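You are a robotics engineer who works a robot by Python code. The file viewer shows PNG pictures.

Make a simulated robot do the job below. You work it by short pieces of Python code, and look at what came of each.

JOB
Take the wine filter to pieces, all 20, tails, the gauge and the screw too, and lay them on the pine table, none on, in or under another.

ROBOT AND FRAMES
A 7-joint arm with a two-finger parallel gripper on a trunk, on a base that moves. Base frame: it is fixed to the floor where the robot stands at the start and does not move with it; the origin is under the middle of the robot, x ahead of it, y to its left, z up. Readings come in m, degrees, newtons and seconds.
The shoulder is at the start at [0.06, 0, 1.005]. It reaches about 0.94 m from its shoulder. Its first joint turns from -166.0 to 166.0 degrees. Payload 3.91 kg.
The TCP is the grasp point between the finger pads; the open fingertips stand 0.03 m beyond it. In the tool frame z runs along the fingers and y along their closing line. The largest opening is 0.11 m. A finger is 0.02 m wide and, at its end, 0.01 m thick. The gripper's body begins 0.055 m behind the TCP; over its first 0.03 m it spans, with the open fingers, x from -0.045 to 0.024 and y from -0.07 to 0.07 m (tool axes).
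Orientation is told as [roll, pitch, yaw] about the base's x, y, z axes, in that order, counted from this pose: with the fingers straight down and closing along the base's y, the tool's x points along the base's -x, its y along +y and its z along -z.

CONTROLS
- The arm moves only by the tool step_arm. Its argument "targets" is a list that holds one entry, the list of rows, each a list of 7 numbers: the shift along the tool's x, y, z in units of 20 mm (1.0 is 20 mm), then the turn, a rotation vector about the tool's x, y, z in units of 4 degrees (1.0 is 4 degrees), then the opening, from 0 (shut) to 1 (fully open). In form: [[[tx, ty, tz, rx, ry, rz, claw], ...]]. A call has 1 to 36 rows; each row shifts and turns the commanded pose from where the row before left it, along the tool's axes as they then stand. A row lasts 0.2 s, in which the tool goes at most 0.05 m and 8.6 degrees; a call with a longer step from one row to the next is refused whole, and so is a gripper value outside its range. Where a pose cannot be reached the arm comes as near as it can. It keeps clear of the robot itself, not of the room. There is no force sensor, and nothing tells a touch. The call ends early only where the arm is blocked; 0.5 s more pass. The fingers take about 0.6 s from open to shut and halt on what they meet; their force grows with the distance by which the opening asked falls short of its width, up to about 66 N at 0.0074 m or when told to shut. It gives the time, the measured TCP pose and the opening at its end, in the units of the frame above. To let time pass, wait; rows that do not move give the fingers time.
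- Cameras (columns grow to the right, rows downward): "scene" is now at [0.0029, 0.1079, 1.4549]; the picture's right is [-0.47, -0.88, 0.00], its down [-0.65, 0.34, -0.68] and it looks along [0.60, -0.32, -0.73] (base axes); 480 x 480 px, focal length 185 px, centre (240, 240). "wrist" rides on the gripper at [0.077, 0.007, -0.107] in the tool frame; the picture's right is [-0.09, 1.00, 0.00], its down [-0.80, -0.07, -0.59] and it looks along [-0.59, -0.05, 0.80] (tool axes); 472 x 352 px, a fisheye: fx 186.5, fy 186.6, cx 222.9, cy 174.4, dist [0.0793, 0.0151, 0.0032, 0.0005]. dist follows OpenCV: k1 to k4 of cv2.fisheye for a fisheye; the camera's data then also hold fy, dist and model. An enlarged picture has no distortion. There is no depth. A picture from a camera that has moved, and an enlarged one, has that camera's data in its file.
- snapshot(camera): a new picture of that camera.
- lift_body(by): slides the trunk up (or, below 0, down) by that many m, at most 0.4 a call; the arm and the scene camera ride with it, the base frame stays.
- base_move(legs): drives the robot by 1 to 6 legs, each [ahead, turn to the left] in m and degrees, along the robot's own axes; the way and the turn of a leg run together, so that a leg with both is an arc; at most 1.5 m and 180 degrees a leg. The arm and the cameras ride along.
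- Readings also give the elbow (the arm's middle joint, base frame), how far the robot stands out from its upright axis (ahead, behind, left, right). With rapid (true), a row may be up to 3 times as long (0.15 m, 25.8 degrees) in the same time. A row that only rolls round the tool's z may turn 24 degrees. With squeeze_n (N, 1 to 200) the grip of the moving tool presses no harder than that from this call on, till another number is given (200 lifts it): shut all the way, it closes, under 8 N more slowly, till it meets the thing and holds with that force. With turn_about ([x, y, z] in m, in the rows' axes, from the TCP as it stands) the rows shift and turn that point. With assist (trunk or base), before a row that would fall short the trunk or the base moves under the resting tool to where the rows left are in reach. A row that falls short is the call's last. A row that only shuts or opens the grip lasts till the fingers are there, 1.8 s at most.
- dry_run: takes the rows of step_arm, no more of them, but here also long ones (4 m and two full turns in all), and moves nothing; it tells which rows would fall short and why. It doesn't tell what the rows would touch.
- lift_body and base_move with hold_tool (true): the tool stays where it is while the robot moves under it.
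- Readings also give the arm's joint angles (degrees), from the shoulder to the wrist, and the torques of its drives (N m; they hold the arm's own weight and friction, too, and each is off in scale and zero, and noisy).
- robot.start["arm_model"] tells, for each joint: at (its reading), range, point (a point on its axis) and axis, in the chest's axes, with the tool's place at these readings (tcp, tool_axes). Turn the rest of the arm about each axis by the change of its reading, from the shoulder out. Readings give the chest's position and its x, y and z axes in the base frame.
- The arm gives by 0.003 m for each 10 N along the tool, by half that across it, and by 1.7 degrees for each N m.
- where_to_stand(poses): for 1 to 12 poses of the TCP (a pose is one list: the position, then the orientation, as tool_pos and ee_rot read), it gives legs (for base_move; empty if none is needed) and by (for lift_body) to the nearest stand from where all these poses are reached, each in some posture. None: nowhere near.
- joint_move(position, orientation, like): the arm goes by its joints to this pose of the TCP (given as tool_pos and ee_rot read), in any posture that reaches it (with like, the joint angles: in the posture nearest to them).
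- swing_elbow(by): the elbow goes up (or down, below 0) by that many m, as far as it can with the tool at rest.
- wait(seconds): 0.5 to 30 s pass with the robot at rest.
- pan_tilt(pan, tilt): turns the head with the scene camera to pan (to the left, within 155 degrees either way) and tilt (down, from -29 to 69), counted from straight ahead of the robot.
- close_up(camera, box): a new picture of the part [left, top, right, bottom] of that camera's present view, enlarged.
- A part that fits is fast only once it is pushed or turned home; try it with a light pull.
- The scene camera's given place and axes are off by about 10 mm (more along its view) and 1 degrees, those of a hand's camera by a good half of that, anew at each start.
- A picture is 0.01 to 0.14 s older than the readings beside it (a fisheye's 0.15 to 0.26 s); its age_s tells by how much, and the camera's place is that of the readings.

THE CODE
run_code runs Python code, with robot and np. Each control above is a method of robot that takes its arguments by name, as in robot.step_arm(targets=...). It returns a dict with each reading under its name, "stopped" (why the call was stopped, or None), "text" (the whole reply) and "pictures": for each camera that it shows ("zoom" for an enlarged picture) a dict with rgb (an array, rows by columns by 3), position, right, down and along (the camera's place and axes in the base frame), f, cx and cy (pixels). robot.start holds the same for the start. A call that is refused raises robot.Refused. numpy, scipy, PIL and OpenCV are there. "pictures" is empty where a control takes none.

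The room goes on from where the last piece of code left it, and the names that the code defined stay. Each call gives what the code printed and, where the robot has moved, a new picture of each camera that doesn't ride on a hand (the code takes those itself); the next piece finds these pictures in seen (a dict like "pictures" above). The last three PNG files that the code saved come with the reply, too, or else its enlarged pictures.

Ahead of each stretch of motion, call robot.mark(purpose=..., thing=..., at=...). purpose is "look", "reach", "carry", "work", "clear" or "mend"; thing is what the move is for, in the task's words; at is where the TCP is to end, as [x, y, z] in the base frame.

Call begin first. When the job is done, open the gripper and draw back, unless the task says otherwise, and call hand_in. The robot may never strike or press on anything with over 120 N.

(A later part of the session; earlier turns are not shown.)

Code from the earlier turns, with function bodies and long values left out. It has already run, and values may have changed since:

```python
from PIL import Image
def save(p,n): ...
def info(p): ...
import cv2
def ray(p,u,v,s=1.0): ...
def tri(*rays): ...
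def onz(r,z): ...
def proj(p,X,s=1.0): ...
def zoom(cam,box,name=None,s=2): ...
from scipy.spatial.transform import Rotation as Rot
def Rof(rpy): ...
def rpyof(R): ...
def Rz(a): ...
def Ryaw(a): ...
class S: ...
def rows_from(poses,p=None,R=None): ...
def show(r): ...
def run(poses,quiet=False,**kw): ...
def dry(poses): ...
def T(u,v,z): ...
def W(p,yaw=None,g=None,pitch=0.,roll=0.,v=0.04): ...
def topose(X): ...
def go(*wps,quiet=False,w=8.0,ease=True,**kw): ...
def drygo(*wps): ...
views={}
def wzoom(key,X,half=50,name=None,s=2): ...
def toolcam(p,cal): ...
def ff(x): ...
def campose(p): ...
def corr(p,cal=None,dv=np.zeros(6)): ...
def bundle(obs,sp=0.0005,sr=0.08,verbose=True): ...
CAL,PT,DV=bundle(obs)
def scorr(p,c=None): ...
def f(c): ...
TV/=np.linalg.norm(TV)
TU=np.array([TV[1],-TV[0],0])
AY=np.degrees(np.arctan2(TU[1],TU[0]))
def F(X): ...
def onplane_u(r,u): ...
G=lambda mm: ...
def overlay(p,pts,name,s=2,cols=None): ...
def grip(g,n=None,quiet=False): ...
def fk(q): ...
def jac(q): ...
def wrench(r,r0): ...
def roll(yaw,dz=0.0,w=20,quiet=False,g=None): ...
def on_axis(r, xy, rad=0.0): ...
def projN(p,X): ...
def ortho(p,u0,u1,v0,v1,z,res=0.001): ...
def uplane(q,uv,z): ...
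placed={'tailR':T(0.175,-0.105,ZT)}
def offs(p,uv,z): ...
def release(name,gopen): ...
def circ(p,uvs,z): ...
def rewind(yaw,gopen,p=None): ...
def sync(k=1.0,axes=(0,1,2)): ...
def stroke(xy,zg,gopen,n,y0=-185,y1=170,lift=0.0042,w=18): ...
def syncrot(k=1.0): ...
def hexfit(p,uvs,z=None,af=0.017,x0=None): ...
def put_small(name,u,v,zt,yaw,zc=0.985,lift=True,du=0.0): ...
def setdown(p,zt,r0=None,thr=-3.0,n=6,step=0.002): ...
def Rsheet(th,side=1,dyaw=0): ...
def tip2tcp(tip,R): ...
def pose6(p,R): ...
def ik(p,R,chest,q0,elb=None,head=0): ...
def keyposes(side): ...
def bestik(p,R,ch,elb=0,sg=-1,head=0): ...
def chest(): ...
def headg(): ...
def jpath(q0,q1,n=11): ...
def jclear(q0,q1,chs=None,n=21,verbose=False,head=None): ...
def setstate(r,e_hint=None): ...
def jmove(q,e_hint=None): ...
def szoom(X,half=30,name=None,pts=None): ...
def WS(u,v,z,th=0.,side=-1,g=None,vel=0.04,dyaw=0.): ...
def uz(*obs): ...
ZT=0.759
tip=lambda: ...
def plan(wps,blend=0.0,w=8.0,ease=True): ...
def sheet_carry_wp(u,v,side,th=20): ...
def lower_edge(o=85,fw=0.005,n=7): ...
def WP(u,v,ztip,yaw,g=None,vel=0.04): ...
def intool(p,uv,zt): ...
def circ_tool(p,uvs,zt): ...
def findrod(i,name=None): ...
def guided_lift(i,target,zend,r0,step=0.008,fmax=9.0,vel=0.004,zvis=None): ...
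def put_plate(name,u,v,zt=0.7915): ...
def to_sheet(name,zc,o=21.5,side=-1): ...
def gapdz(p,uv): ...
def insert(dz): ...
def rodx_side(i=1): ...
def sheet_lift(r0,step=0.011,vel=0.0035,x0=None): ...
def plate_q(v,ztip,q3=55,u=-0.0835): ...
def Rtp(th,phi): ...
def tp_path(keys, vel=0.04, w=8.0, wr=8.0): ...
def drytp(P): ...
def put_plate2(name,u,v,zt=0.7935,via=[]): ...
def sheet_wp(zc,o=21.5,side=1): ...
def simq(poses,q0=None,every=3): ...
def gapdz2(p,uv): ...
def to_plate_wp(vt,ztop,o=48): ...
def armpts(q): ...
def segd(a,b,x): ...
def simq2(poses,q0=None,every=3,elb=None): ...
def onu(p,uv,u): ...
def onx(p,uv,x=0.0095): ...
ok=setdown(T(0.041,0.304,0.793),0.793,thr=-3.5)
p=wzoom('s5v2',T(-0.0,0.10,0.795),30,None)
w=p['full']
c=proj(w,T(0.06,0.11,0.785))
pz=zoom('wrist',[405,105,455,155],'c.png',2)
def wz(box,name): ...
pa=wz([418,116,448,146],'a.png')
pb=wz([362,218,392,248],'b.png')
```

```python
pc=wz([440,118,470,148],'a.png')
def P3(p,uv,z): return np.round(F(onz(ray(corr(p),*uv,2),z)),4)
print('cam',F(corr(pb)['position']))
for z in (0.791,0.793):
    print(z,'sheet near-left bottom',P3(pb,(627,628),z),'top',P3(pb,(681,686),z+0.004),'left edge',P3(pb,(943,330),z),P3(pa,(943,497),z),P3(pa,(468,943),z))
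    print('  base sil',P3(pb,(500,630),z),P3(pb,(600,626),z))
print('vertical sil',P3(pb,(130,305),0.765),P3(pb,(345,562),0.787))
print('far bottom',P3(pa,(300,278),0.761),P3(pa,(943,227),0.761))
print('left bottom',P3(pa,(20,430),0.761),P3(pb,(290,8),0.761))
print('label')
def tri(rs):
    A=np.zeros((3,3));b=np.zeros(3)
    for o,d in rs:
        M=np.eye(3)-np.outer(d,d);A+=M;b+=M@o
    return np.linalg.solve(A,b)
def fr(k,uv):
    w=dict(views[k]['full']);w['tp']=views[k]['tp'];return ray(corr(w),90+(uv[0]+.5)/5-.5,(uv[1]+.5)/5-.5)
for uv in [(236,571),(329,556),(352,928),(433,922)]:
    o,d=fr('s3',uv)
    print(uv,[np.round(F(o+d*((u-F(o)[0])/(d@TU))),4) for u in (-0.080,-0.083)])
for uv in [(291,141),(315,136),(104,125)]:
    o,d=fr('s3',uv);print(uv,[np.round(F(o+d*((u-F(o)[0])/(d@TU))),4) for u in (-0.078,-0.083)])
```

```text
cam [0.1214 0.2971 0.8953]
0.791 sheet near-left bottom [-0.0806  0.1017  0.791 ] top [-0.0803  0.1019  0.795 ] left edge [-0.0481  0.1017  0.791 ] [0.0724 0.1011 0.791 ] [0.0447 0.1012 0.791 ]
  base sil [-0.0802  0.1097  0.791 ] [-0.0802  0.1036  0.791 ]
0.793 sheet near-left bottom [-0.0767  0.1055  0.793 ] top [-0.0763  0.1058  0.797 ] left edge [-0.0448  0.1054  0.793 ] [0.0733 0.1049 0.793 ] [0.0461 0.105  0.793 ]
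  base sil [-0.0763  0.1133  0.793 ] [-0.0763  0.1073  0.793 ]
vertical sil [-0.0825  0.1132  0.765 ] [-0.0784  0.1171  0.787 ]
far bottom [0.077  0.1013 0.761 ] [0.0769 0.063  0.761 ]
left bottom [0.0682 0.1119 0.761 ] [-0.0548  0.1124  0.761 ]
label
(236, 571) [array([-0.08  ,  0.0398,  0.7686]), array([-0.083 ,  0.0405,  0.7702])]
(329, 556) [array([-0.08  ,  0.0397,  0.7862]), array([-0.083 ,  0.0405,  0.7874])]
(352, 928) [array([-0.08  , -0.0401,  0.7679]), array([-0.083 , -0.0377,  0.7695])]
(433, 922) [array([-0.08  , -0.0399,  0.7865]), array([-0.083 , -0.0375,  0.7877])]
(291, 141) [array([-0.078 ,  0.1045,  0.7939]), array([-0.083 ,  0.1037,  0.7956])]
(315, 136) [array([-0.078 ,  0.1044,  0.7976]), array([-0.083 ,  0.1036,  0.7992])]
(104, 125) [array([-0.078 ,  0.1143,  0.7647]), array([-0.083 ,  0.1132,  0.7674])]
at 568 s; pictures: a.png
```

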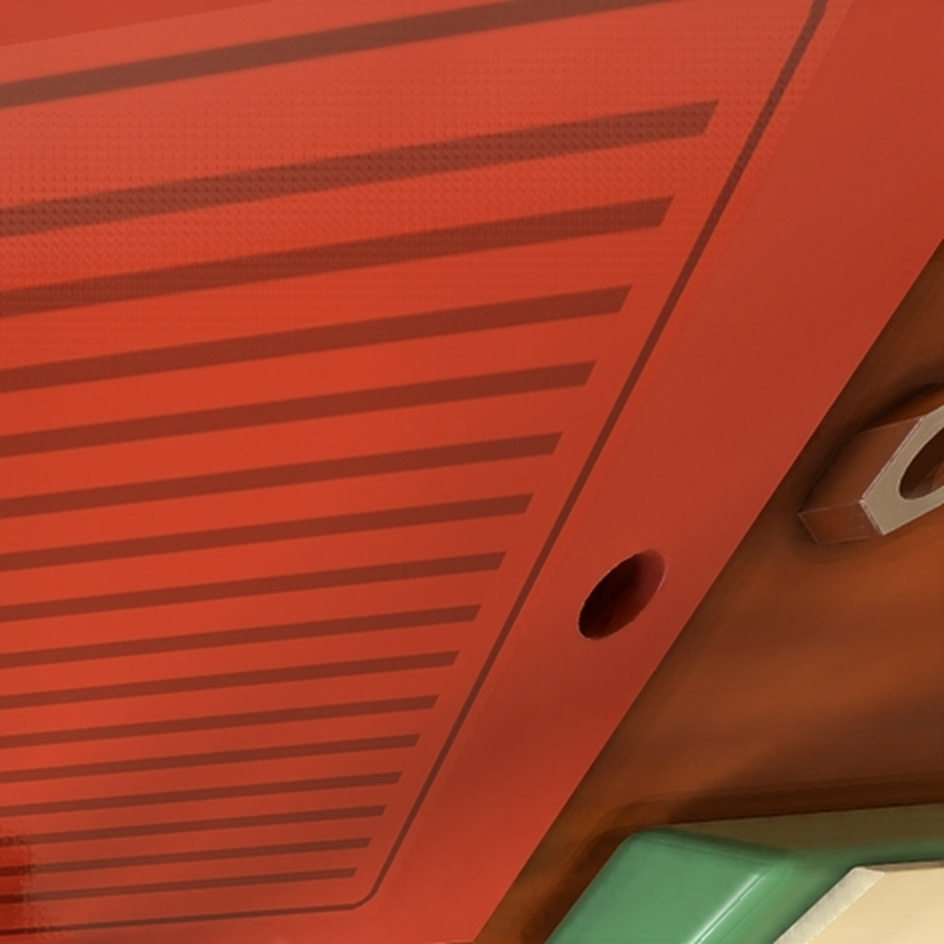

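```python
OP=44.
def Rs(th,ka,ro): return Rsheet(th,1)@Rot.from_euler('z',ro,degrees=True).as_matrix()@Rot.from_euler('y',ka,degrees=True).as_matrix()
def POSE(k):
    # k: u,v,z of the contact point, pitch, kappa, rho, contact x on the lower finger's tip edge, opening mm
    R=Rs(*k[3:6]);ref=np.array([k[6],-k[7]/2000,0.031]);return (T(*k[:3])-R@ref,R,G(k[7]))
def kpath(k0,k1,n):
    k0=np.array(k0,float);k1=np.array(k1,float);return [POSE(k0+(k1-k0)*(i+1)/n) for i in range(n)]
ZB=0.7937
K_pre=[-0.0825,0.01,ZB+0.009,72,0,14,0.01,OP]
K=[K_pre,[-0.075,0.01,ZB+0.0015,72,0,14,0.01,OP],[-0.075,0.01,ZB+0.02,72,18,14,0.01,OP],[-0.075,0.004,ZB+0.018,70,18,0,0.004,OP],[-0.075,0.004,ZB+0.018,12,18,0,0.004,OP],[-0.069,0.0,ZB+0.018,10,0,0,0.0,OP]]
pp,Rp,_=POSE(K_pre);ep=np.array(rpyof(Rp));print(ep,AY)
ep[2]=AY-90+((ep[2]-(AY-90)+180)%360-180)
wp=[W(S.p+[0,0,0.055],v=0.022),W(T(-0.07,0.15,0.895),AY-135,G(OP),roll=9),W(pp+[0,0,0.035],ep[2],G(OP),pitch=ep[1],roll=ep[0]),W(pp,ep[2],G(OP),pitch=ep[1],roll=ep[0],v=0.012)]
P0=topose(plan(wp));print(np.abs(P0[-1][1]-Rp).max(),len(P0))
Pall=P0+sum([kpath(K[i],K[i+1],n) for i,n in enumerate((1,3,2,10,3))],[])
for elb in (45,70): q=simq2(Pall,every=2,elb=elb)
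print(drytp(Pall))
```

```text
[  17.4984    4.2873 -122.11  ] -18.77012534653795
4.440892098500626e-16 17
0 [0.041 0.304 0.771] [ 15.  73.  45.  48. 135. -72.  38.] 0.0 elbow [-0.24  0.11  1.09] wrist [0.04 0.3  1.01] rod 0.213
2 [0.04  0.302 0.812] [ 15.  70.  45.  49. 136. -75.  37.] 0.0 elbow [-0.25  0.11  1.11] wrist [0.04 0.3  1.05] rod 0.222
4 [0.007 0.254 0.831] [ 23.  61.  45.  67. 136. -70.  28.] 0.0 elbow [-0.27  0.06  1.17] wrist [0.   0.27 1.07] rod 0.184
6 [-0.029  0.202  0.848] [ 30.  52.  45.  83. 135. -63.  16.] 0.0 elbow [-0.3   0.02  1.22] wrist [-0.04  0.22  1.08] rod 0.155
8 [-0.063  0.149  0.863] [ 38.  43.  45.  96. 134. -56.   2.] 0.0 elbow [-0.34 -0.    1.27] wrist [-0.09  0.17  1.1 ] rod 0.147
10 [-0.066  0.08   0.856] [ 48.  39.  45. 105. 129. -45. -15.] 0.0 elbow [-0.37 -0.04  1.28] wrist [-0.11  0.1   1.09] rod 0.131
12 [-0.065  0.01   0.847] [ 59.  39.  45. 109. 128. -33. -35.] 0.0 elbow [-0.39 -0.08  1.29] wrist [-0.13  0.02  1.07] rod 0.152
14 [-0.065 -0.005  0.827] [ 61.  41.  45. 110. 124. -30. -37.] 0.0 elbow [-0.39 -0.1   1.27] wrist [-0.14 -0.01  1.05] rod 0.148
16 [-0.065 -0.005  0.809] [ 61.  44.  45. 111. 119. -30. -33.] 0.0 elbow [-0.38 -0.11  1.26] wrist [-0.14 -0.01  1.03] rod 0.142
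18 [-0.057 -0.005  0.807] [ 63.  45.  45. 109. 128. -25. -44.] 0.0 elbow [-0.39 -0.12  1.26] wrist [-0.13 -0.03  1.03] rod 0.129
20 [-0.056 -0.005  0.818] [ 69.  46.  45. 109. 160. -20. -80.] 0.0 elbow [-0.4  -0.15  1.25] wrist [-0.14 -0.08  1.02] rod 0.121
22 [-0.054 -0.     0.819] [ 68.  46.  45. 106. 161. -24. -94.] 0.0 elbow [-0.4  -0.14  1.25] wrist [-0.13 -0.07  1.03] rod 0.117
24 [-0.056 -0.     0.823] [  72.   45.   46.  115.  164.   -8. -102.] 0.0 elbow [-0.41 -0.15  1.26] wrist [-0.17 -0.07  1.01] rod 0.137
26 [-0.059 -0.     0.827] [ 74.  45.  45. 122. 146.  10. -90.] 0.0 elbow [-0.42 -0.16  1.26] wrist [-0.21 -0.07  0.99] rod 0.155
28 [-0.062 -0.     0.83 ] [  77.   48.   45.  127.  150.   26. -103.] 0.0 elbow [-0.43 -0.18  1.24] wrist [-0.24 -0.07  0.96] rod 0.172
30 [-0.066 -0.     0.832] [  80.   55.   45.  131.  146.   40. -111.] 0.0 elbow [-0.43 -0.21  1.2 ] wrist [-0.27 -0.07  0.92] rod 0.188
32 [-0.07  -0.     0.833] [  83.   63.   45.  131.  139.   52. -119.] 0.0 elbow [-0.43 -0.24  1.15] wrist [-0.29 -0.07  0.88] rod 0.202
34 [-0.068 -0.     0.833] [  77.   64.   45.  135.  156.   67. -130.] 0.0 elbow [-0.4  -0.23  1.15] wrist [-0.3  -0.02  0.88] rod 0.214
35 [-0.066  0.     0.834] [  73.   65.   45.  136.  164.   75. -132.] 0.0 elbow [-0.38 -0.21  1.14] wrist [-0.3  -0.    0.87] rod 0.219
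0 [0.041 0.304 0.771] [ 20.  82.  70.  48. 110. -81.  44.] 0.0 elbow [-0.23  0.09  1.05] wrist [0.04 0.3  1.01] rod 0.193
2 [0.04  0.302 0.812] [ 21.  78.  70.  49. 112. -84.  43.] 0.0 elbow [-0.24  0.09  1.07] wrist [0.04 0.3  1.05] rod 0.218
4 [0.007 0.254 0.831] [ 31.  72.  70.  67. 113. -82.  36.] 0.0 elbow [-0.25  0.02  1.11] wrist [0.   0.27 1.07] rod 0.184
6 [-0.029  0.202  0.848] [ 40.  65.  70.  83. 113. -78.  26.] 0.0 elbow [-0.27 -0.03  1.15] wrist [-0.04  0.22  1.08] rod 0.155
8 [-0.063  0.149  0.863] [ 50.  58.  70.  96. 113. -71.  13.] 0.0 elbow [-0.31 -0.08  1.2 ] wrist [-0.09  0.17  1.1 ] rod 0.147
10 [-0.066  0.08   0.856] [ 61.  55.  70. 105. 108. -62.  -3.] 0.0 elbow [-0.35 -0.13  1.21] wrist [-0.11  0.1   1.09] rod 0.131
12 [-0.065  0.01   0.847] [ 73.  55.  70. 109. 105. -52. -22.] 0.0 elbow [-0.39 -0.18  1.21] wrist [-0.13  0.02  1.07] rod 0.152
14 [-0.065 -0.005  0.827] [ 75.  58.  70. 110. 101. -51. -25.] 0.0 elbow [-0.4  -0.2   1.19] wrist [-0.14 -0.01  1.05] rod 0.148
16 [-0.065 -0.005  0.809] [ 75.  61.  70. 111.  97. -51. -23.] 0.0 elbow [-0.39 -0.2   1.18] wrist [-0.14 -0.01  1.03] rod 0.142
18 [-0.057 -0.005  0.807] [ 77.  63.  70. 109. 100. -46. -29.] 0.0 elbow [-0.4  -0.21  1.17] wrist [-0.13 -0.03  1.03] rod 0.129
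20 [-0.056 -0.005  0.818] [ 82.  63.  70. 109. 114. -36. -45.] 0.0 elbow [-0.42 -0.24  1.16] wrist [-0.14 -0.08  1.02] rod 0.121
22 [-0.054 -0.     0.819] [ 81.  64.  70. 106. 118. -39. -62.] 0.0 elbow [-0.42 -0.23  1.16] wrist [-0.13 -0.07  1.03] rod 0.117
24 [-0.056 -0.     0.823] [ 86.  63.  70. 115.  99. -27. -49.] 0.0 elbow [-0.44 -0.24  1.17] wrist [-0.17 -0.07  1.01] rod 0.137
26 [-0.059 -0.     0.827] [ 90.  65.  70. 122.  63. -21. -21.] 0.0 elbow [-0.46 -0.26  1.15] wrist [-0.21 -0.07  0.99] rod 0.155
28 [-0.062 -0.     0.83 ] [ 94.  71.  70. 127.  26. -24.   4.] 0.0 elbow [-0.48 -0.28  1.11] wrist [-0.24 -0.07  0.96] rod 0.172
30 [-0.066 -0.     0.832] [ 98.  82.  70. 131.   3. -30.  11.] 0.0 elbow [-0.5  -0.31  1.05] wrist [-0.27 -0.07  0.92] rod 0.188
32 [-0.07  -0.     0.833] [103.  95.  70. 131. -14. -32.   7.] 0.0 elbow [-0.53 -0.31  0.96] wrist [-0.29 -0.07  0.88] rod 0.202
34 [-0.068 -0.     0.833] [ 98.  99.  70. 135. -13. -52.   3.] 0.0 elbow [-0.5  -0.3   0.94] wrist [-0.3  -0.02  0.88] rod 0.214
35 [-0.066  0.     0.834] [ 95. 100.  70. 136. -13. -63.   2.] 0.0 elbow [-0.48 -0.29  0.93] wrist [-0.3   0.    0.87] rod 0.219
every row is in reach
True
at 568 s; pictures: scene
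```

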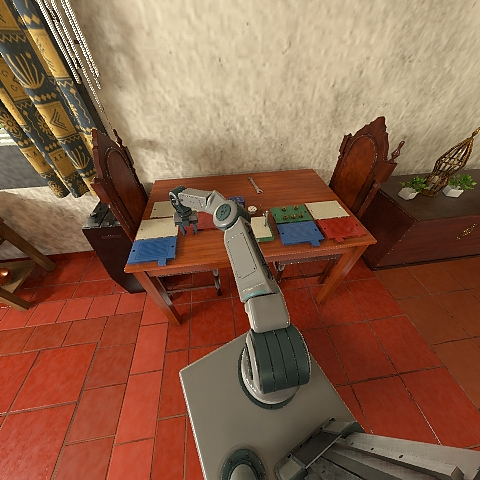

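```python
K_pre=[-0.0825,-0.01,ZB+0.009,72,0,-14,-0.01,OP]
K=[K_pre,[-0.075,-0.01,ZB+0.0015,72,0,-14,-0.01,OP],[-0.075,-0.01,ZB+0.02,72,-18,-14,-0.01,OP],[-0.075,-0.004,ZB+0.018,70,-18,0,-0.004,OP],[-0.075,-0.004,ZB+0.018,12,-18,0,-0.004,OP],[-0.069,0.0,ZB+0.018,10,0,0,0.0,OP]]
pp,Rp,_=POSE(K_pre);ep=np.array(rpyof(Rp));print(ep,AY)
ep[2]=AY-90+((ep[2]-(AY-90)+180)%360-180)
wp=[W(S.p+[0,0,0.055],v=0.022),W(T(-0.07,0.15,0.895),AY-128,G(OP),roll=9),W(pp+[0,0,0.035],ep[2],G(OP),pitch=ep[1],roll=ep[0]),W(pp,ep[2],G(OP),pitch=ep[1],roll=ep[0],v=0.012)]
P0=topose(plan(wp));print(np.abs(P0[-1][1]-Rp).max(),len(P0))
Pall=P0+sum([kpath(K[i],K[i+1],n) for i,n in enumerate((1,3,2,10,3))],[])
for elb in (35,55,70): q=simq2(Pall[14:],every=2,elb=elb,q0=[60,50,elb,110,110,-45,-30])
print(drytp(Pall))
```

```text
[ 17.4984  -4.2873 -95.4302] -18.77012534653795
1.3739009929736312e-15 20
0 [-0.065  0.036  0.849] [ 47.  35.  35. 109. 136. -32. -58.] 0.0 elbow [-0.39 -0.04  1.3 ] wrist [-0.13  0.05  1.08] rod 0.139
2 [-0.065  0.005  0.839] [ 53.  36.  35. 110. 138. -27. -75.] 0.0 elbow [-0.39 -0.06  1.3 ] wrist [-0.14  0.01  1.06] rod 0.153
4 [-0.065  0.005  0.815] [ 53.  39.  35. 111. 131. -25. -69.] 0.0 elbow [-0.38 -0.07  1.28] wrist [-0.14  0.01  1.04] rod 0.144
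6 [-0.057  0.005  0.802] [ 52.  41.  35. 109. 128. -25. -67.] 0.0 elbow [-0.37 -0.07  1.27] wrist [-0.13  0.01  1.03] rod 0.134
8 [-0.057  0.005  0.812] [ 47.  40.  35. 112. 105. -33. -41.] 0.0 elbow [-0.37 -0.05  1.28] wrist [-0.14  0.05  1.03] rod 0.125
10 [-0.055  0.003  0.818] [ 44.  40.  35. 111. 101. -40. -28.] 0.0 elbow [-0.36 -0.04  1.28] wrist [-0.14  0.07  1.03] rod 0.119
12 [-0.055  0.     0.821] [ 45.  39.  35. 114.  92. -38. -11.] 0.0 elbow [-0.36 -0.04  1.28] wrist [-0.15  0.07  1.02] rod 0.127
14 [-0.057  0.     0.825] [ 46.  38.  35. 122.  65. -39.  18.] 0.0 elbow [-0.37 -0.04  1.28] wrist [-0.19  0.07  1.  ] rod 0.146
16 [-0.06   0.     0.828] [ 47.  40.  35. 129.  43. -50.  40.] 0.0 elbow [-0.36 -0.05  1.28] wrist [-0.23  0.07  0.97] rod 0.164
18 [-0.064  0.     0.831] [ 48.  45.  35. 133.  29. -65.  52.] 0.0 elbow [-0.35 -0.06  1.25] wrist [-0.26  0.07  0.94] rod 0.181
20 [-0.068  0.     0.833] [ 49.  52.  35. 136.  18. -82.  58.] 0.0 elbow [-0.32 -0.08  1.21] wrist [-0.28  0.07  0.9 ] rod 0.196
22 [-0.069  0.     0.833] [ 54.  57.  35. 137.   4. -87.  59.] 0.0 elbow [-0.32 -0.12  1.19] wrist [-0.29  0.05  0.88] rod 0.209
24 [-0.066  0.     0.834] [ 63.  58.  35. 136. -15. -78.  59.] 0.0 elbow [-0.35 -0.16  1.18] wrist [-0.3  -0.    0.87] rod 0.219
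0 [-0.065  0.036  0.849] [ 61.  44.  55. 109. 118. -43. -45.] 0.0 elbow [-0.38 -0.1   1.27] wrist [-0.13  0.05  1.08] rod 0.139
2 [-0.065  0.005  0.839] [ 66.  45.  55. 110. 117. -37. -60.] 0.0 elbow [-0.4  -0.13  1.26] wrist [-0.14  0.01  1.06] rod 0.153
4 [-0.065  0.005  0.815] [ 66.  48.  55. 111. 110. -37. -55.] 0.0 elbow [-0.39 -0.14  1.24] wrist [-0.14  0.01  1.04] rod 0.144
6 [-0.057  0.005  0.802] [ 66.  51.  55. 109. 107. -38. -54.] 0.0 elbow [-0.38 -0.14  1.23] wrist [-0.13  0.01  1.03] rod 0.134
8 [-0.057  0.005  0.812] [ 61.  49.  55. 112.  94. -47. -37.] 0.0 elbow [-0.36 -0.12  1.24] wrist [-0.14  0.05  1.03] rod 0.125
10 [-0.055  0.003  0.818] [ 58.  50.  55. 111.  91. -54. -26.] 0.0 elbow [-0.35 -0.11  1.23] wrist [-0.14  0.07  1.03] rod 0.119
12 [-0.055  0.     0.821] [ 59.  49.  55. 114.  84. -53. -12.] 0.0 elbow [-0.36 -0.11  1.24] wrist [-0.15  0.07  1.02] rod 0.127
14 [-0.057  0.     0.825] [ 61.  48.  55. 122.  64. -53.   9.] 0.0 elbow [-0.37 -0.12  1.24] wrist [-0.19  0.07  1.  ] rod 0.146
16 [-0.06   0.     0.828] [ 63.  51.  55. 129.  45. -61.  25.] 0.0 elbow [-0.36 -0.13  1.23] wrist [-0.23  0.07  0.97] rod 0.164
18 [-0.064  0.     0.831] [ 64.  58.  55. 133.  29. -75.  34.] 0.0 elbow [-0.35 -0.16  1.19] wrist [-0.26  0.07  0.94] rod 0.181
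20 [-0.068  0.     0.833] [ 67.  68.  55. 136.  13. -89.  36.] 0.0 elbow [-0.35 -0.19  1.13] wrist [-0.28  0.07  0.9 ] rod 0.196
22 [-0.069  0.     0.833] [ 73.  74.  55. 137.  -3. -87.  33.] 0.0 elbow [-0.37 -0.22  1.09] wrist [-0.29  0.05  0.88] rod 0.209
24 [-0.066  0.     0.834] [ 82.  75.  55. 136. -17. -71.  33.] 0.0 elbow [-0.41 -0.26  1.08] wrist [-0.3  -0.    0.87] rod 0.219
0 [-0.065  0.036  0.849] [ 68.  55.  70. 109. 105. -55. -38.] 0.0 elbow [-0.38 -0.16  1.21] wrist [-0.13  0.05  1.08] rod 0.139
2 [-0.065  0.005  0.839] [ 74.  56.  70. 110. 103. -50. -53.] 0.0 elbow [-0.4  -0.19  1.21] wrist [-0.14  0.01  1.06] rod 0.153
4 [-0.065  0.005  0.815] [ 74.  60.  70. 111.  98. -51. -50.] 0.0 elbow [-0.39 -0.2   1.18] wrist [-0.14  0.01  1.04] rod 0.144
6 [-0.057  0.005  0.802] [ 73.  63.  70. 109.  95. -52. -50.] 0.0 elbow [-0.38 -0.2   1.17] wrist [-0.13  0.01  1.03] rod 0.134
8 [-0.057  0.005  0.812] [ 69.  62.  70. 112.  85. -62. -37.] 0.0 elbow [-0.36 -0.18  1.17] wrist [-0.14  0.05  1.03] rod 0.125
10 [-0.055  0.003  0.818] [ 66.  62.  70. 111.  82. -69. -27.] 0.0 elbow [-0.35 -0.16  1.17] wrist [-0.14  0.07  1.03] rod 0.119
12 [-0.055  0.     0.821] [ 67.  62.  70. 114.  77. -68. -15.] 0.0 elbow [-0.36 -0.17  1.18] wrist [-0.15  0.07  1.02] rod 0.127
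14 [-0.057  0.     0.825] [ 70.  62.  70. 122.  61. -68.  -0.] 0.0 elbow [-0.37 -0.18  1.17] wrist [-0.19  0.07  1.  ] rod 0.146
16 [-0.06   0.     0.828] [ 72.  67.  70. 129.  43. -75.  11.] 0.0 elbow [-0.37 -0.2   1.14] wrist [-0.23  0.07  0.97] rod 0.164
18 [-0.064  0.     0.831] [ 75.  76.  70. 133.  25. -85.  14.] 0.0 elbow [-0.37 -0.23  1.08] wrist [-0.26  0.07  0.94] rod 0.181
20 [-0.068  0.     0.833] [ 78.  90.  70. 136.   4. -93.  10.] 0.0 elbow [-0.38 -0.25  1.  ] wrist [-0.28  0.07  0.9 ] rod 0.196
22 [-0.069  0.     0.833] [ 86.  99.  70. 137. -10. -84.   3.] 0.0 elbow [-0.43 -0.27  0.93] wrist [-0.29  0.05  0.88] rod 0.209
24 [-0.066  0.     0.834] [ 95. 100.  70. 136. -13. -63.   2.] 0.0 elbow [-0.48 -0.29  0.93] wrist [-0.3   0.    0.87] rod 0.219
every row is in reach
True
at 568 s; pictures: scene
```

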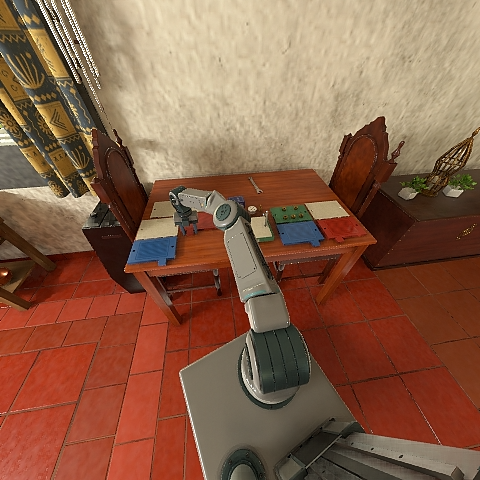

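```python
robot.mark(purpose='reach',thing='last sheet',at=list(pp))
r=go(*wp);ra=r
p=wzoom('s5a',T(-0.08,0,0.797),26,'a.png')
Image.fromarray(p['full']['rgb']).resize((944,704)).save('b.png')
s=szoom(T(-0.06,0,0.80),30,'c.png')
```

```text
t 572.4 pos [ 0.4824 -0.1477  0.8392] err mm [ 2.2 -0.7  1.2] rot [17.5, -4.3, -95.2] rerr [-0.  -0.   0.2] open 0.0442
   q [73.4, 61.1, 69.9, 110.4, 96.8, -51.5, -50.0] tau [-0.4, -17.84, 7.55, -3.8, -0.31, 0.25, -0.01] chest z 1.005
at 572 s; pictures: scene, a.png, b.png, c.png
```

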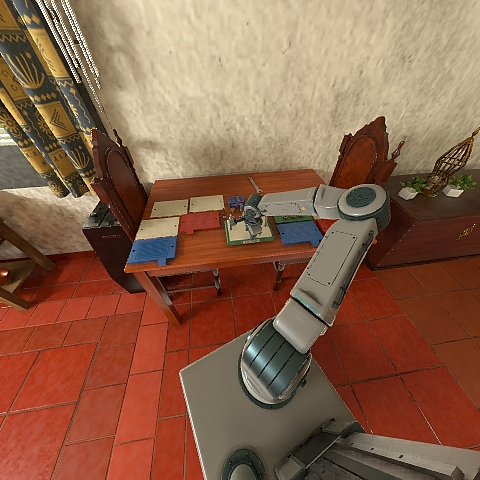

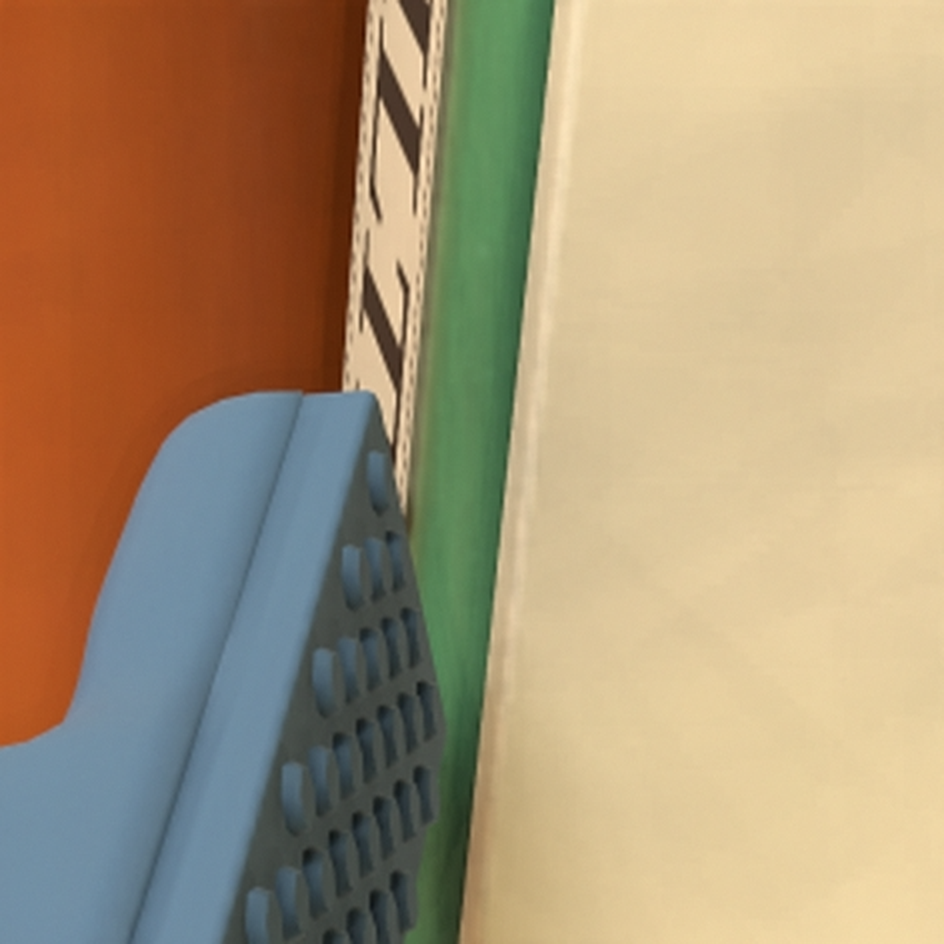

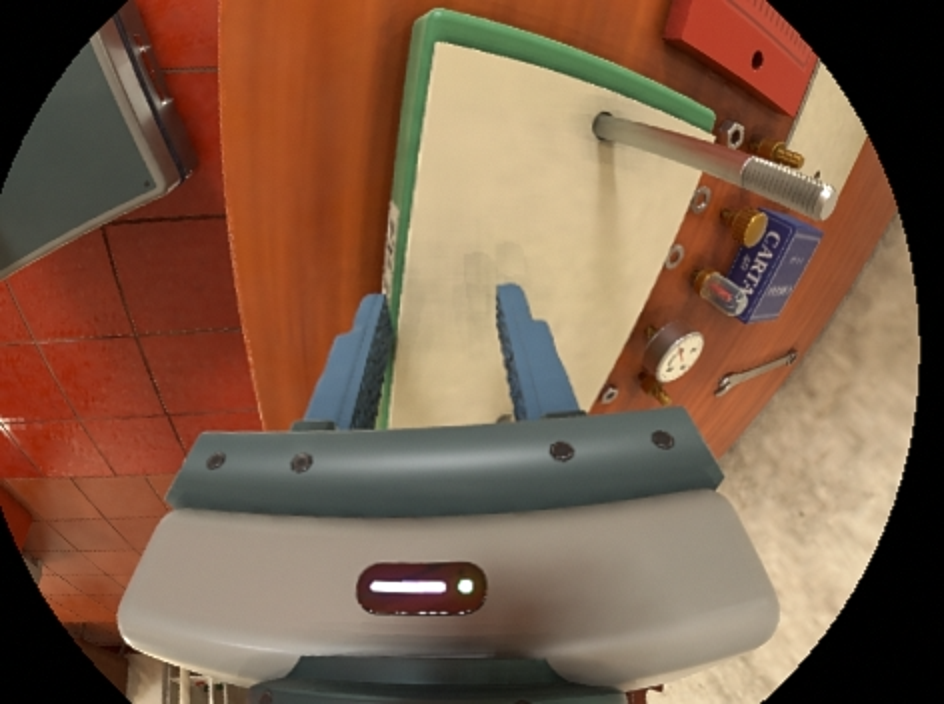

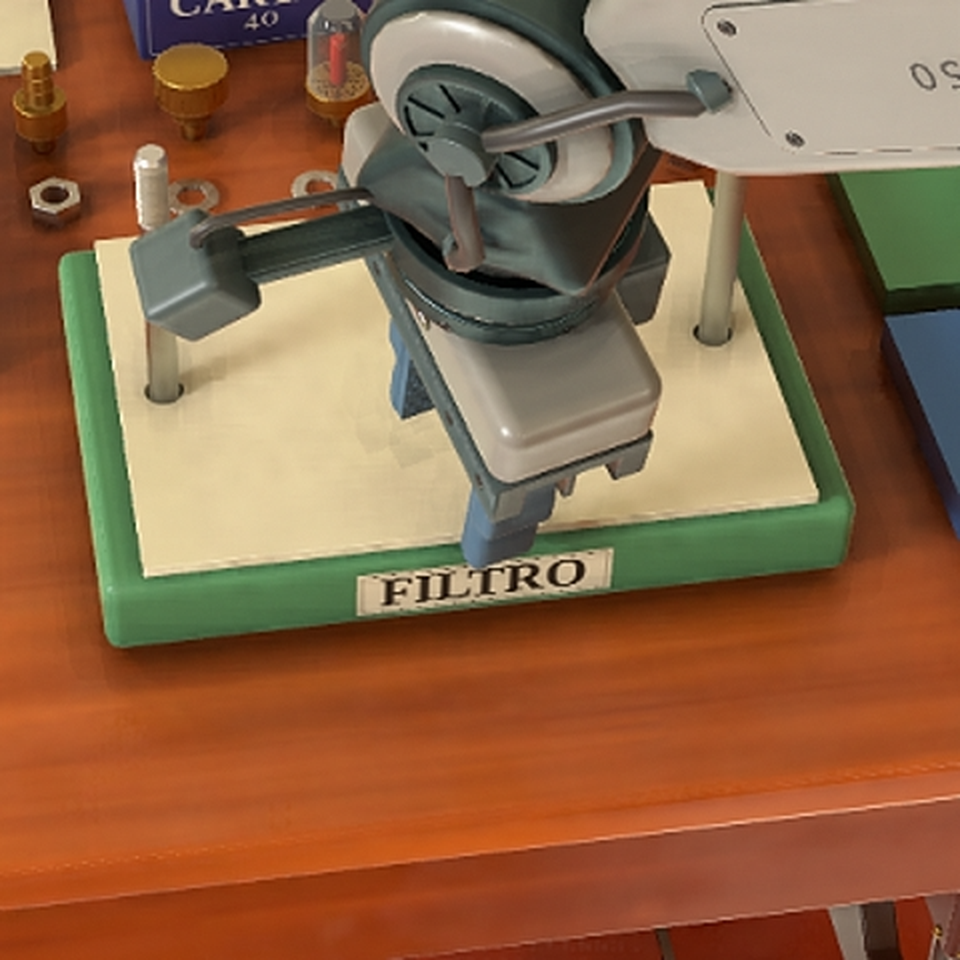

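```python
pl=wz([207,11,227,31],'a.png');pf=wz([345,56,369,80],'b.png')
def wpos(p,X): return F(p['tp']+p['tR']@np.array(X))
for uv,x in [((373,393),0.0095),((445,733),-0.0095)]: print(uv,[np.round(a,4) for a in onx(p,uv,x)])
def onzt(p,uv,z):
    o_,d_=ray(toolcam(p,CAL),*uv,2);O=p['tp']+p['tR']@o_;D=p['tR']@d_;return F(O+D*(z-O[2])/D[2])
for nm,uv,z in [('bottom',(556,0),ZB),('bottom',(514,393),ZB),('bottom',(460,943),ZB),('top',(580,0),ZB+.004),('top',(541,393),ZB+.004),('top',(515,700),ZB+.004),('label top',(432,200),0.7863),('label bottom',(358,200),0.7683)]:
    print(nm,np.round(onzt(p,uv,z),4))
```

```text
(373, 393) [array([ 0.0095, -0.0229,  0.0307]), array([-0.0856,  0.0087,  0.8025])]
(445, 733) [array([-0.0095, -0.0227,  0.0304]), array([-0.0811, -0.0097,  0.8042])]
bottom [-0.0765  0.0244  0.7937]
bottom [-0.0765  0.0036  0.7937]
bottom [-0.0764 -0.0318  0.7937]
top [-0.0764  0.0262  0.7977]
top [-0.0763  0.0059  0.7977]
top [-0.0759 -0.0124  0.7977]
label top [-0.0798  0.0106  0.7863]
label bottom [-0.0797  0.0016  0.7683]
at 572 s; pictures: a.png, b.png
```

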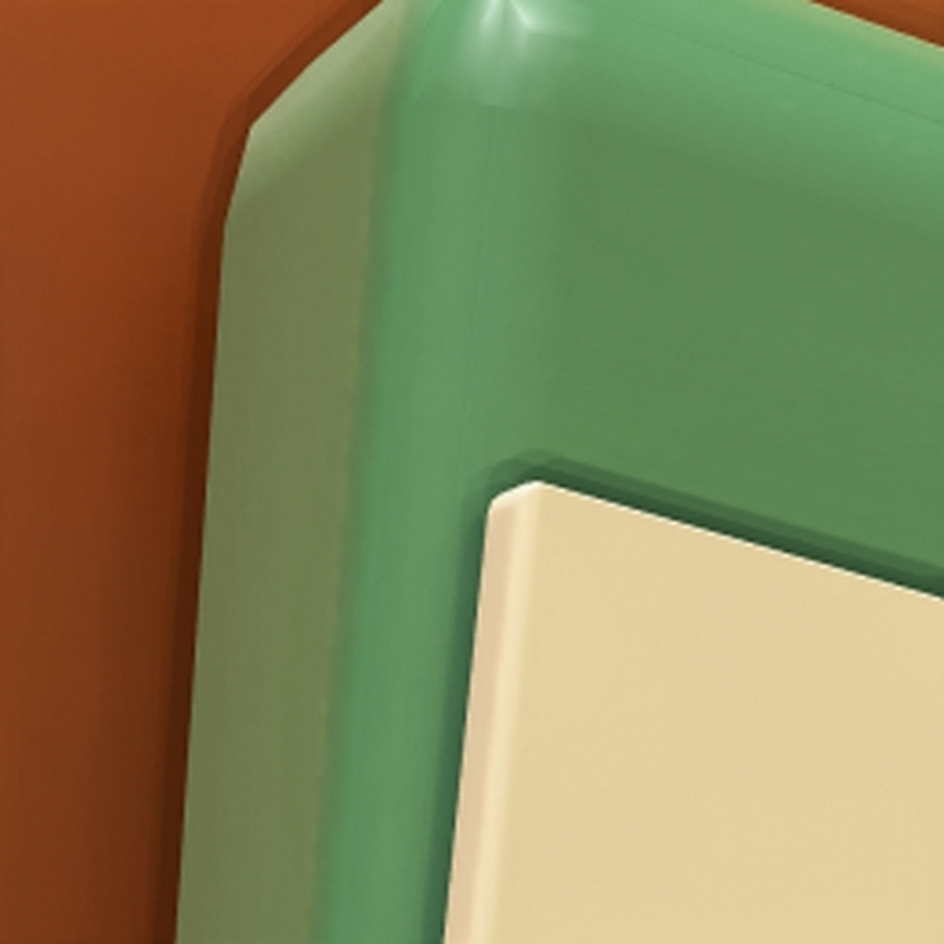

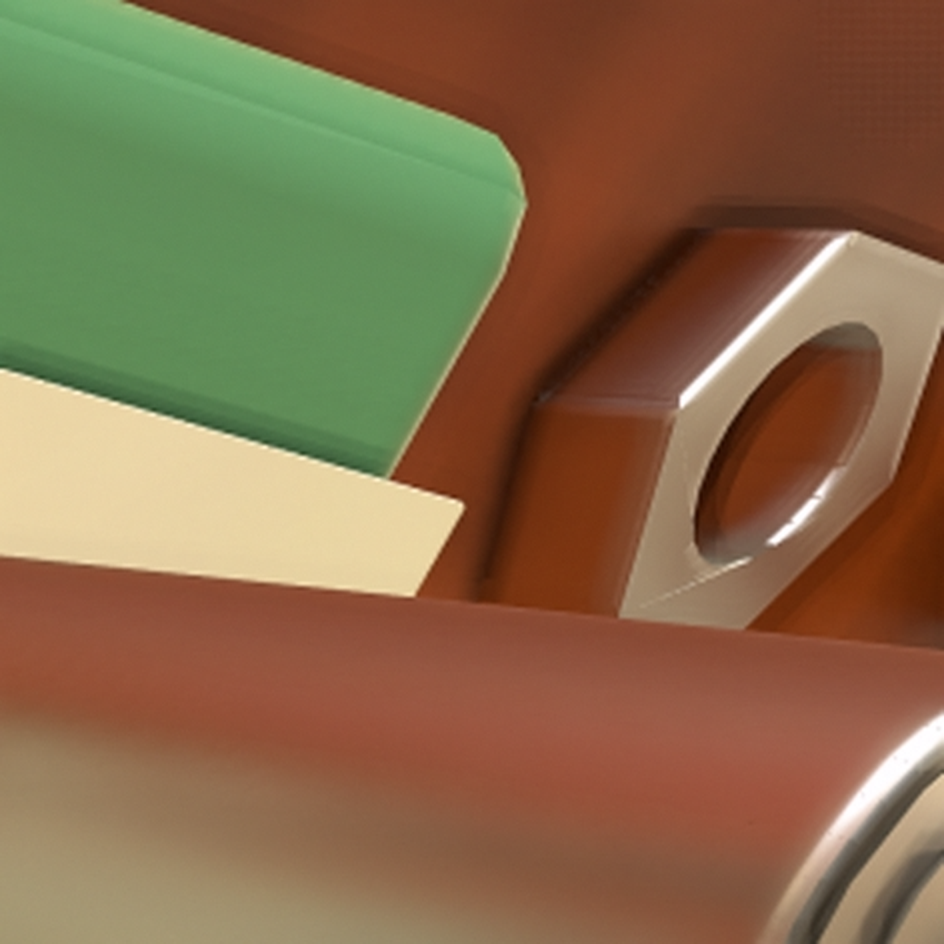

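```python
for z in (0.796,0.7977,0.799):
    A=onzt(pl,(530,479),z);B=onzt(pf,(466,502),z);print(z,np.round(A,4),np.round(B,4),np.linalg.norm(A-B).round(4))
print(F(campose(p)[0]),F(p['tp']),F(S.p))
# scale check with the top plate's/earlier sheet corner measurements
ph=wz([286,48,316,78],'a.png')
```

```text
0.796 [-0.076   0.1043  0.796 ] [0.0789 0.1045 0.796 ] 0.1549
0.7977 [-0.0765  0.1041  0.7977] [0.0765 0.1042 0.7977] 0.153
0.799 [-0.0769  0.1039  0.799 ] [0.0747 0.104  0.799 ] 0.1515
[-0.0721  0.0068  0.8388] [-0.0718  0.0051  0.8392] [-0.0741  0.005   0.838 ]
at 572 s; pictures: a.png
```

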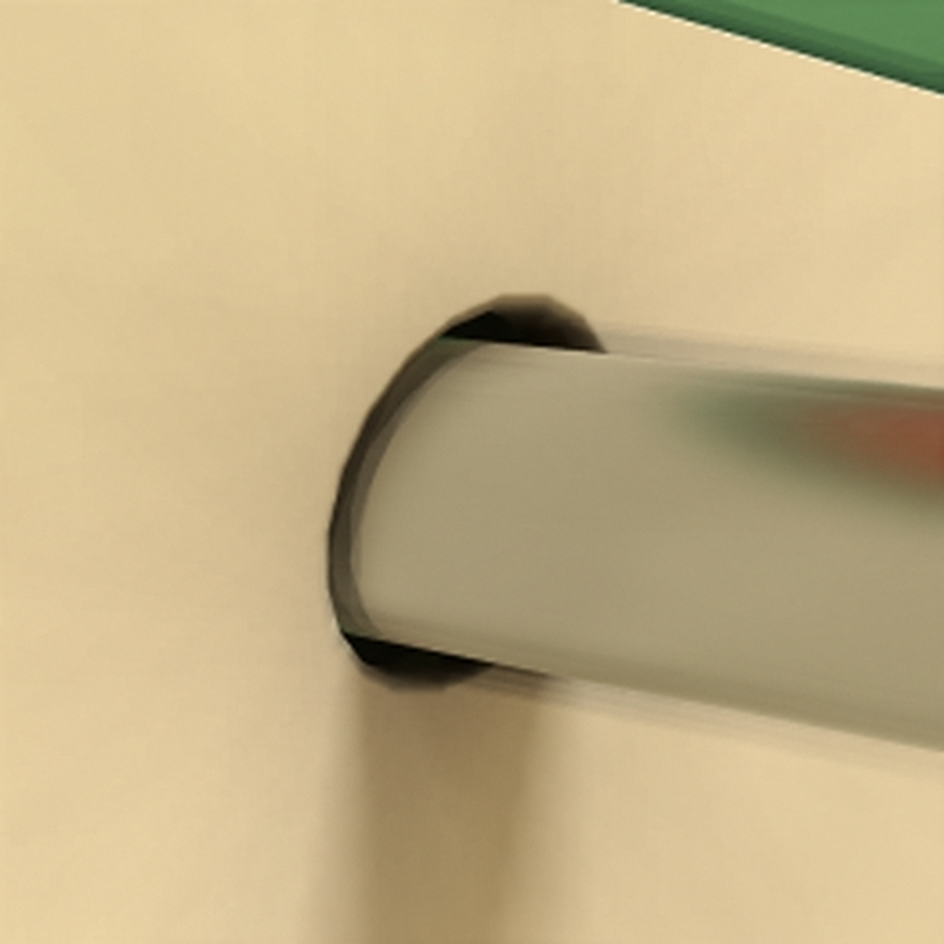

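```python
def krun(k1,n,quiet=True):
    global KC
    P_=kpath(KC,k1,n);r=run(P_,quiet=quiet);KC=np.array(k1,float)
    e=np.array(rpyof(S.R));e[2]=AY-90+((e[2]-(AY-90)+180)%360-180);S.e=e
    Rm=Rof(r['ee_rot']);c=F(np.array(r['tool_pos'])+Rm@np.array([KC[6],-KC[7]/2000,0.031]))
    w_=wrench(r,ra)
    print('cmd',np.round(KC,4),'meas',np.round(c,4),'err',np.round((c-KC[:3])*1000,1),'F uvz',np.round([w_[:3]@TU,w_[:3]@TV,w_[2]],1),'q',np.round(r['joint angles']),r['opening'])
    return r
KC=np.array(K_pre,float)
k1=KC.copy();k1[0]+=0.0028;k1[2]-=0.0105
robot.mark(purpose='reach',thing='last sheet',at=list(POSE(k1)[0]))
r=krun(k1,3)
p=wzoom('s5b',T(-0.079,-0.003,0.796),20,'a.png')
s=szoom(T(-0.07,0,0.80),14,'c.png')
```

```text
cmd [ -0.0797  -0.01     0.7922  72.       0.     -14.      -0.01    44.    ] meas [-0.0775 -0.0106  0.7935] err [ 2.2 -0.6  1.3] F uvz [ 1.1 -0.3 -2.8] q [ 73.  62.  69. 110.  96. -51. -50.] 0.0442
at 573 s; pictures: scene, a.png, c.png
```

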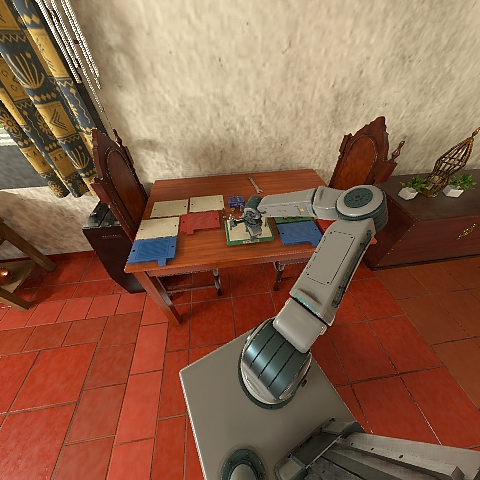

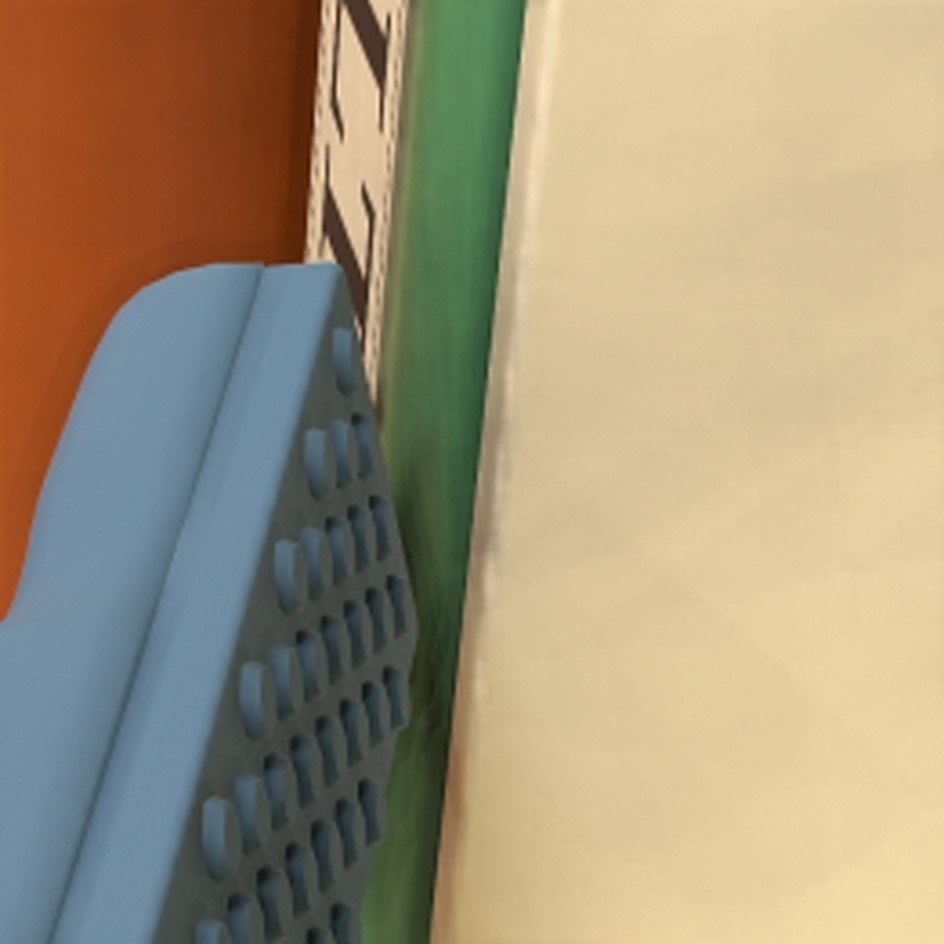

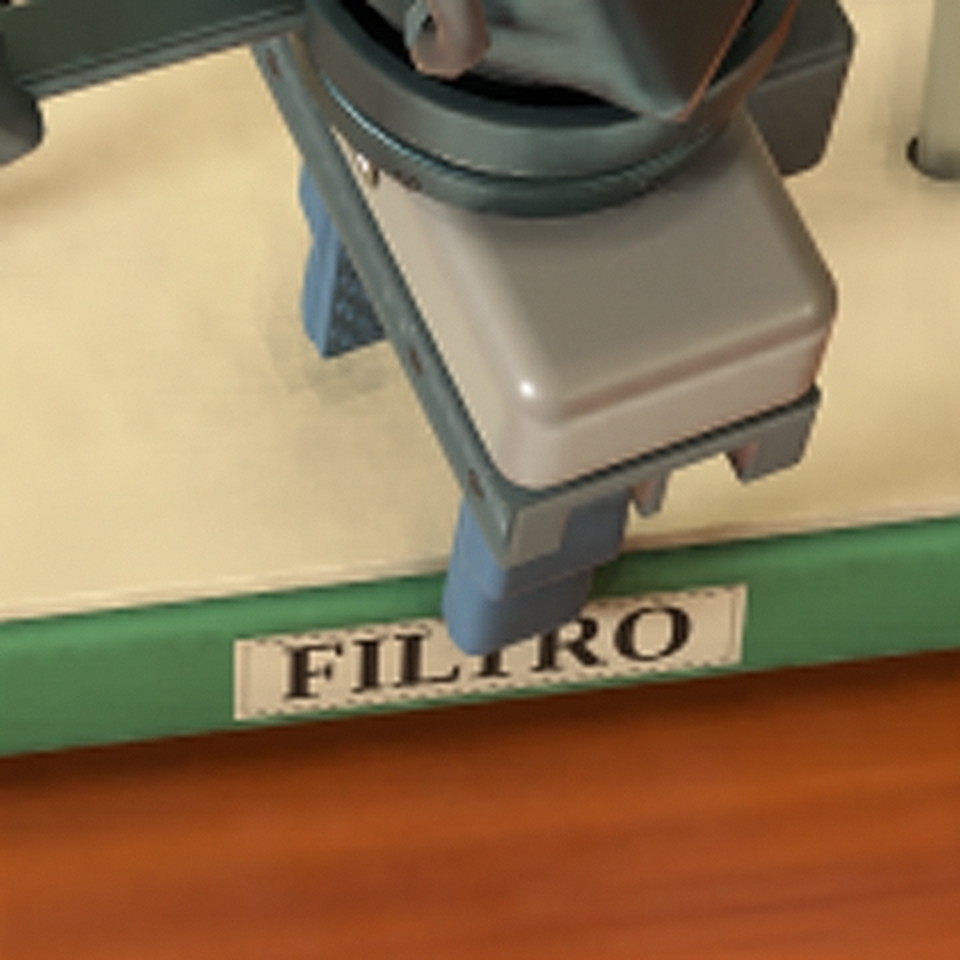

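```python
for uv,x in [((335,264),0.0095),((417,635),-0.0095)]: print(uv,[np.round(a,4) for a in onx(p,uv,x)])
for nm,uv,z in [('bottom',(526,0),ZB),('bottom',(463,630),ZB),('bottom',(431,943),ZB),('label top',(397,130),0.7863)]:
    print(nm,np.round(onzt(p,uv,z),4))
w=p['full'];Image.fromarray(w['rgb']).resize((944,704)).save('c.png')
c1=proj(corr(dict(w,tp=p['tp'])),T(-0.0765,0.104,0.7977));c2=proj(corr(dict(w,tp=p['tp'])),T(0.0765,0.104,0.7977));print(c1,c2)
pl=wz([c1[0]-10,max(c1[1]-10,0),c1[0]+10,max(c1[1]-10,0)+20],'a.png');pf=wz([c2[0]-12,c2[1]-12,c2[0]+12,c2[1]+12],'b.png')
```

```text
(335, 264) [array([ 0.0095, -0.0231,  0.0308]), array([-0.0832,  0.008 ,  0.7919])]
(417, 635) [array([-0.0095, -0.0227,  0.0302]), array([-0.0786, -0.0103,  0.7941])]
bottom [-0.0764  0.0213  0.7937]
bottom [-0.0763 -0.0104  0.7937]
bottom [-0.0763 -0.0295  0.7937]
label top [-0.0796  0.0115  0.7863]
[221.1769  17.9819] [365.3308  69.9106]
at 573 s; pictures: c.png, a.png, b.png
```

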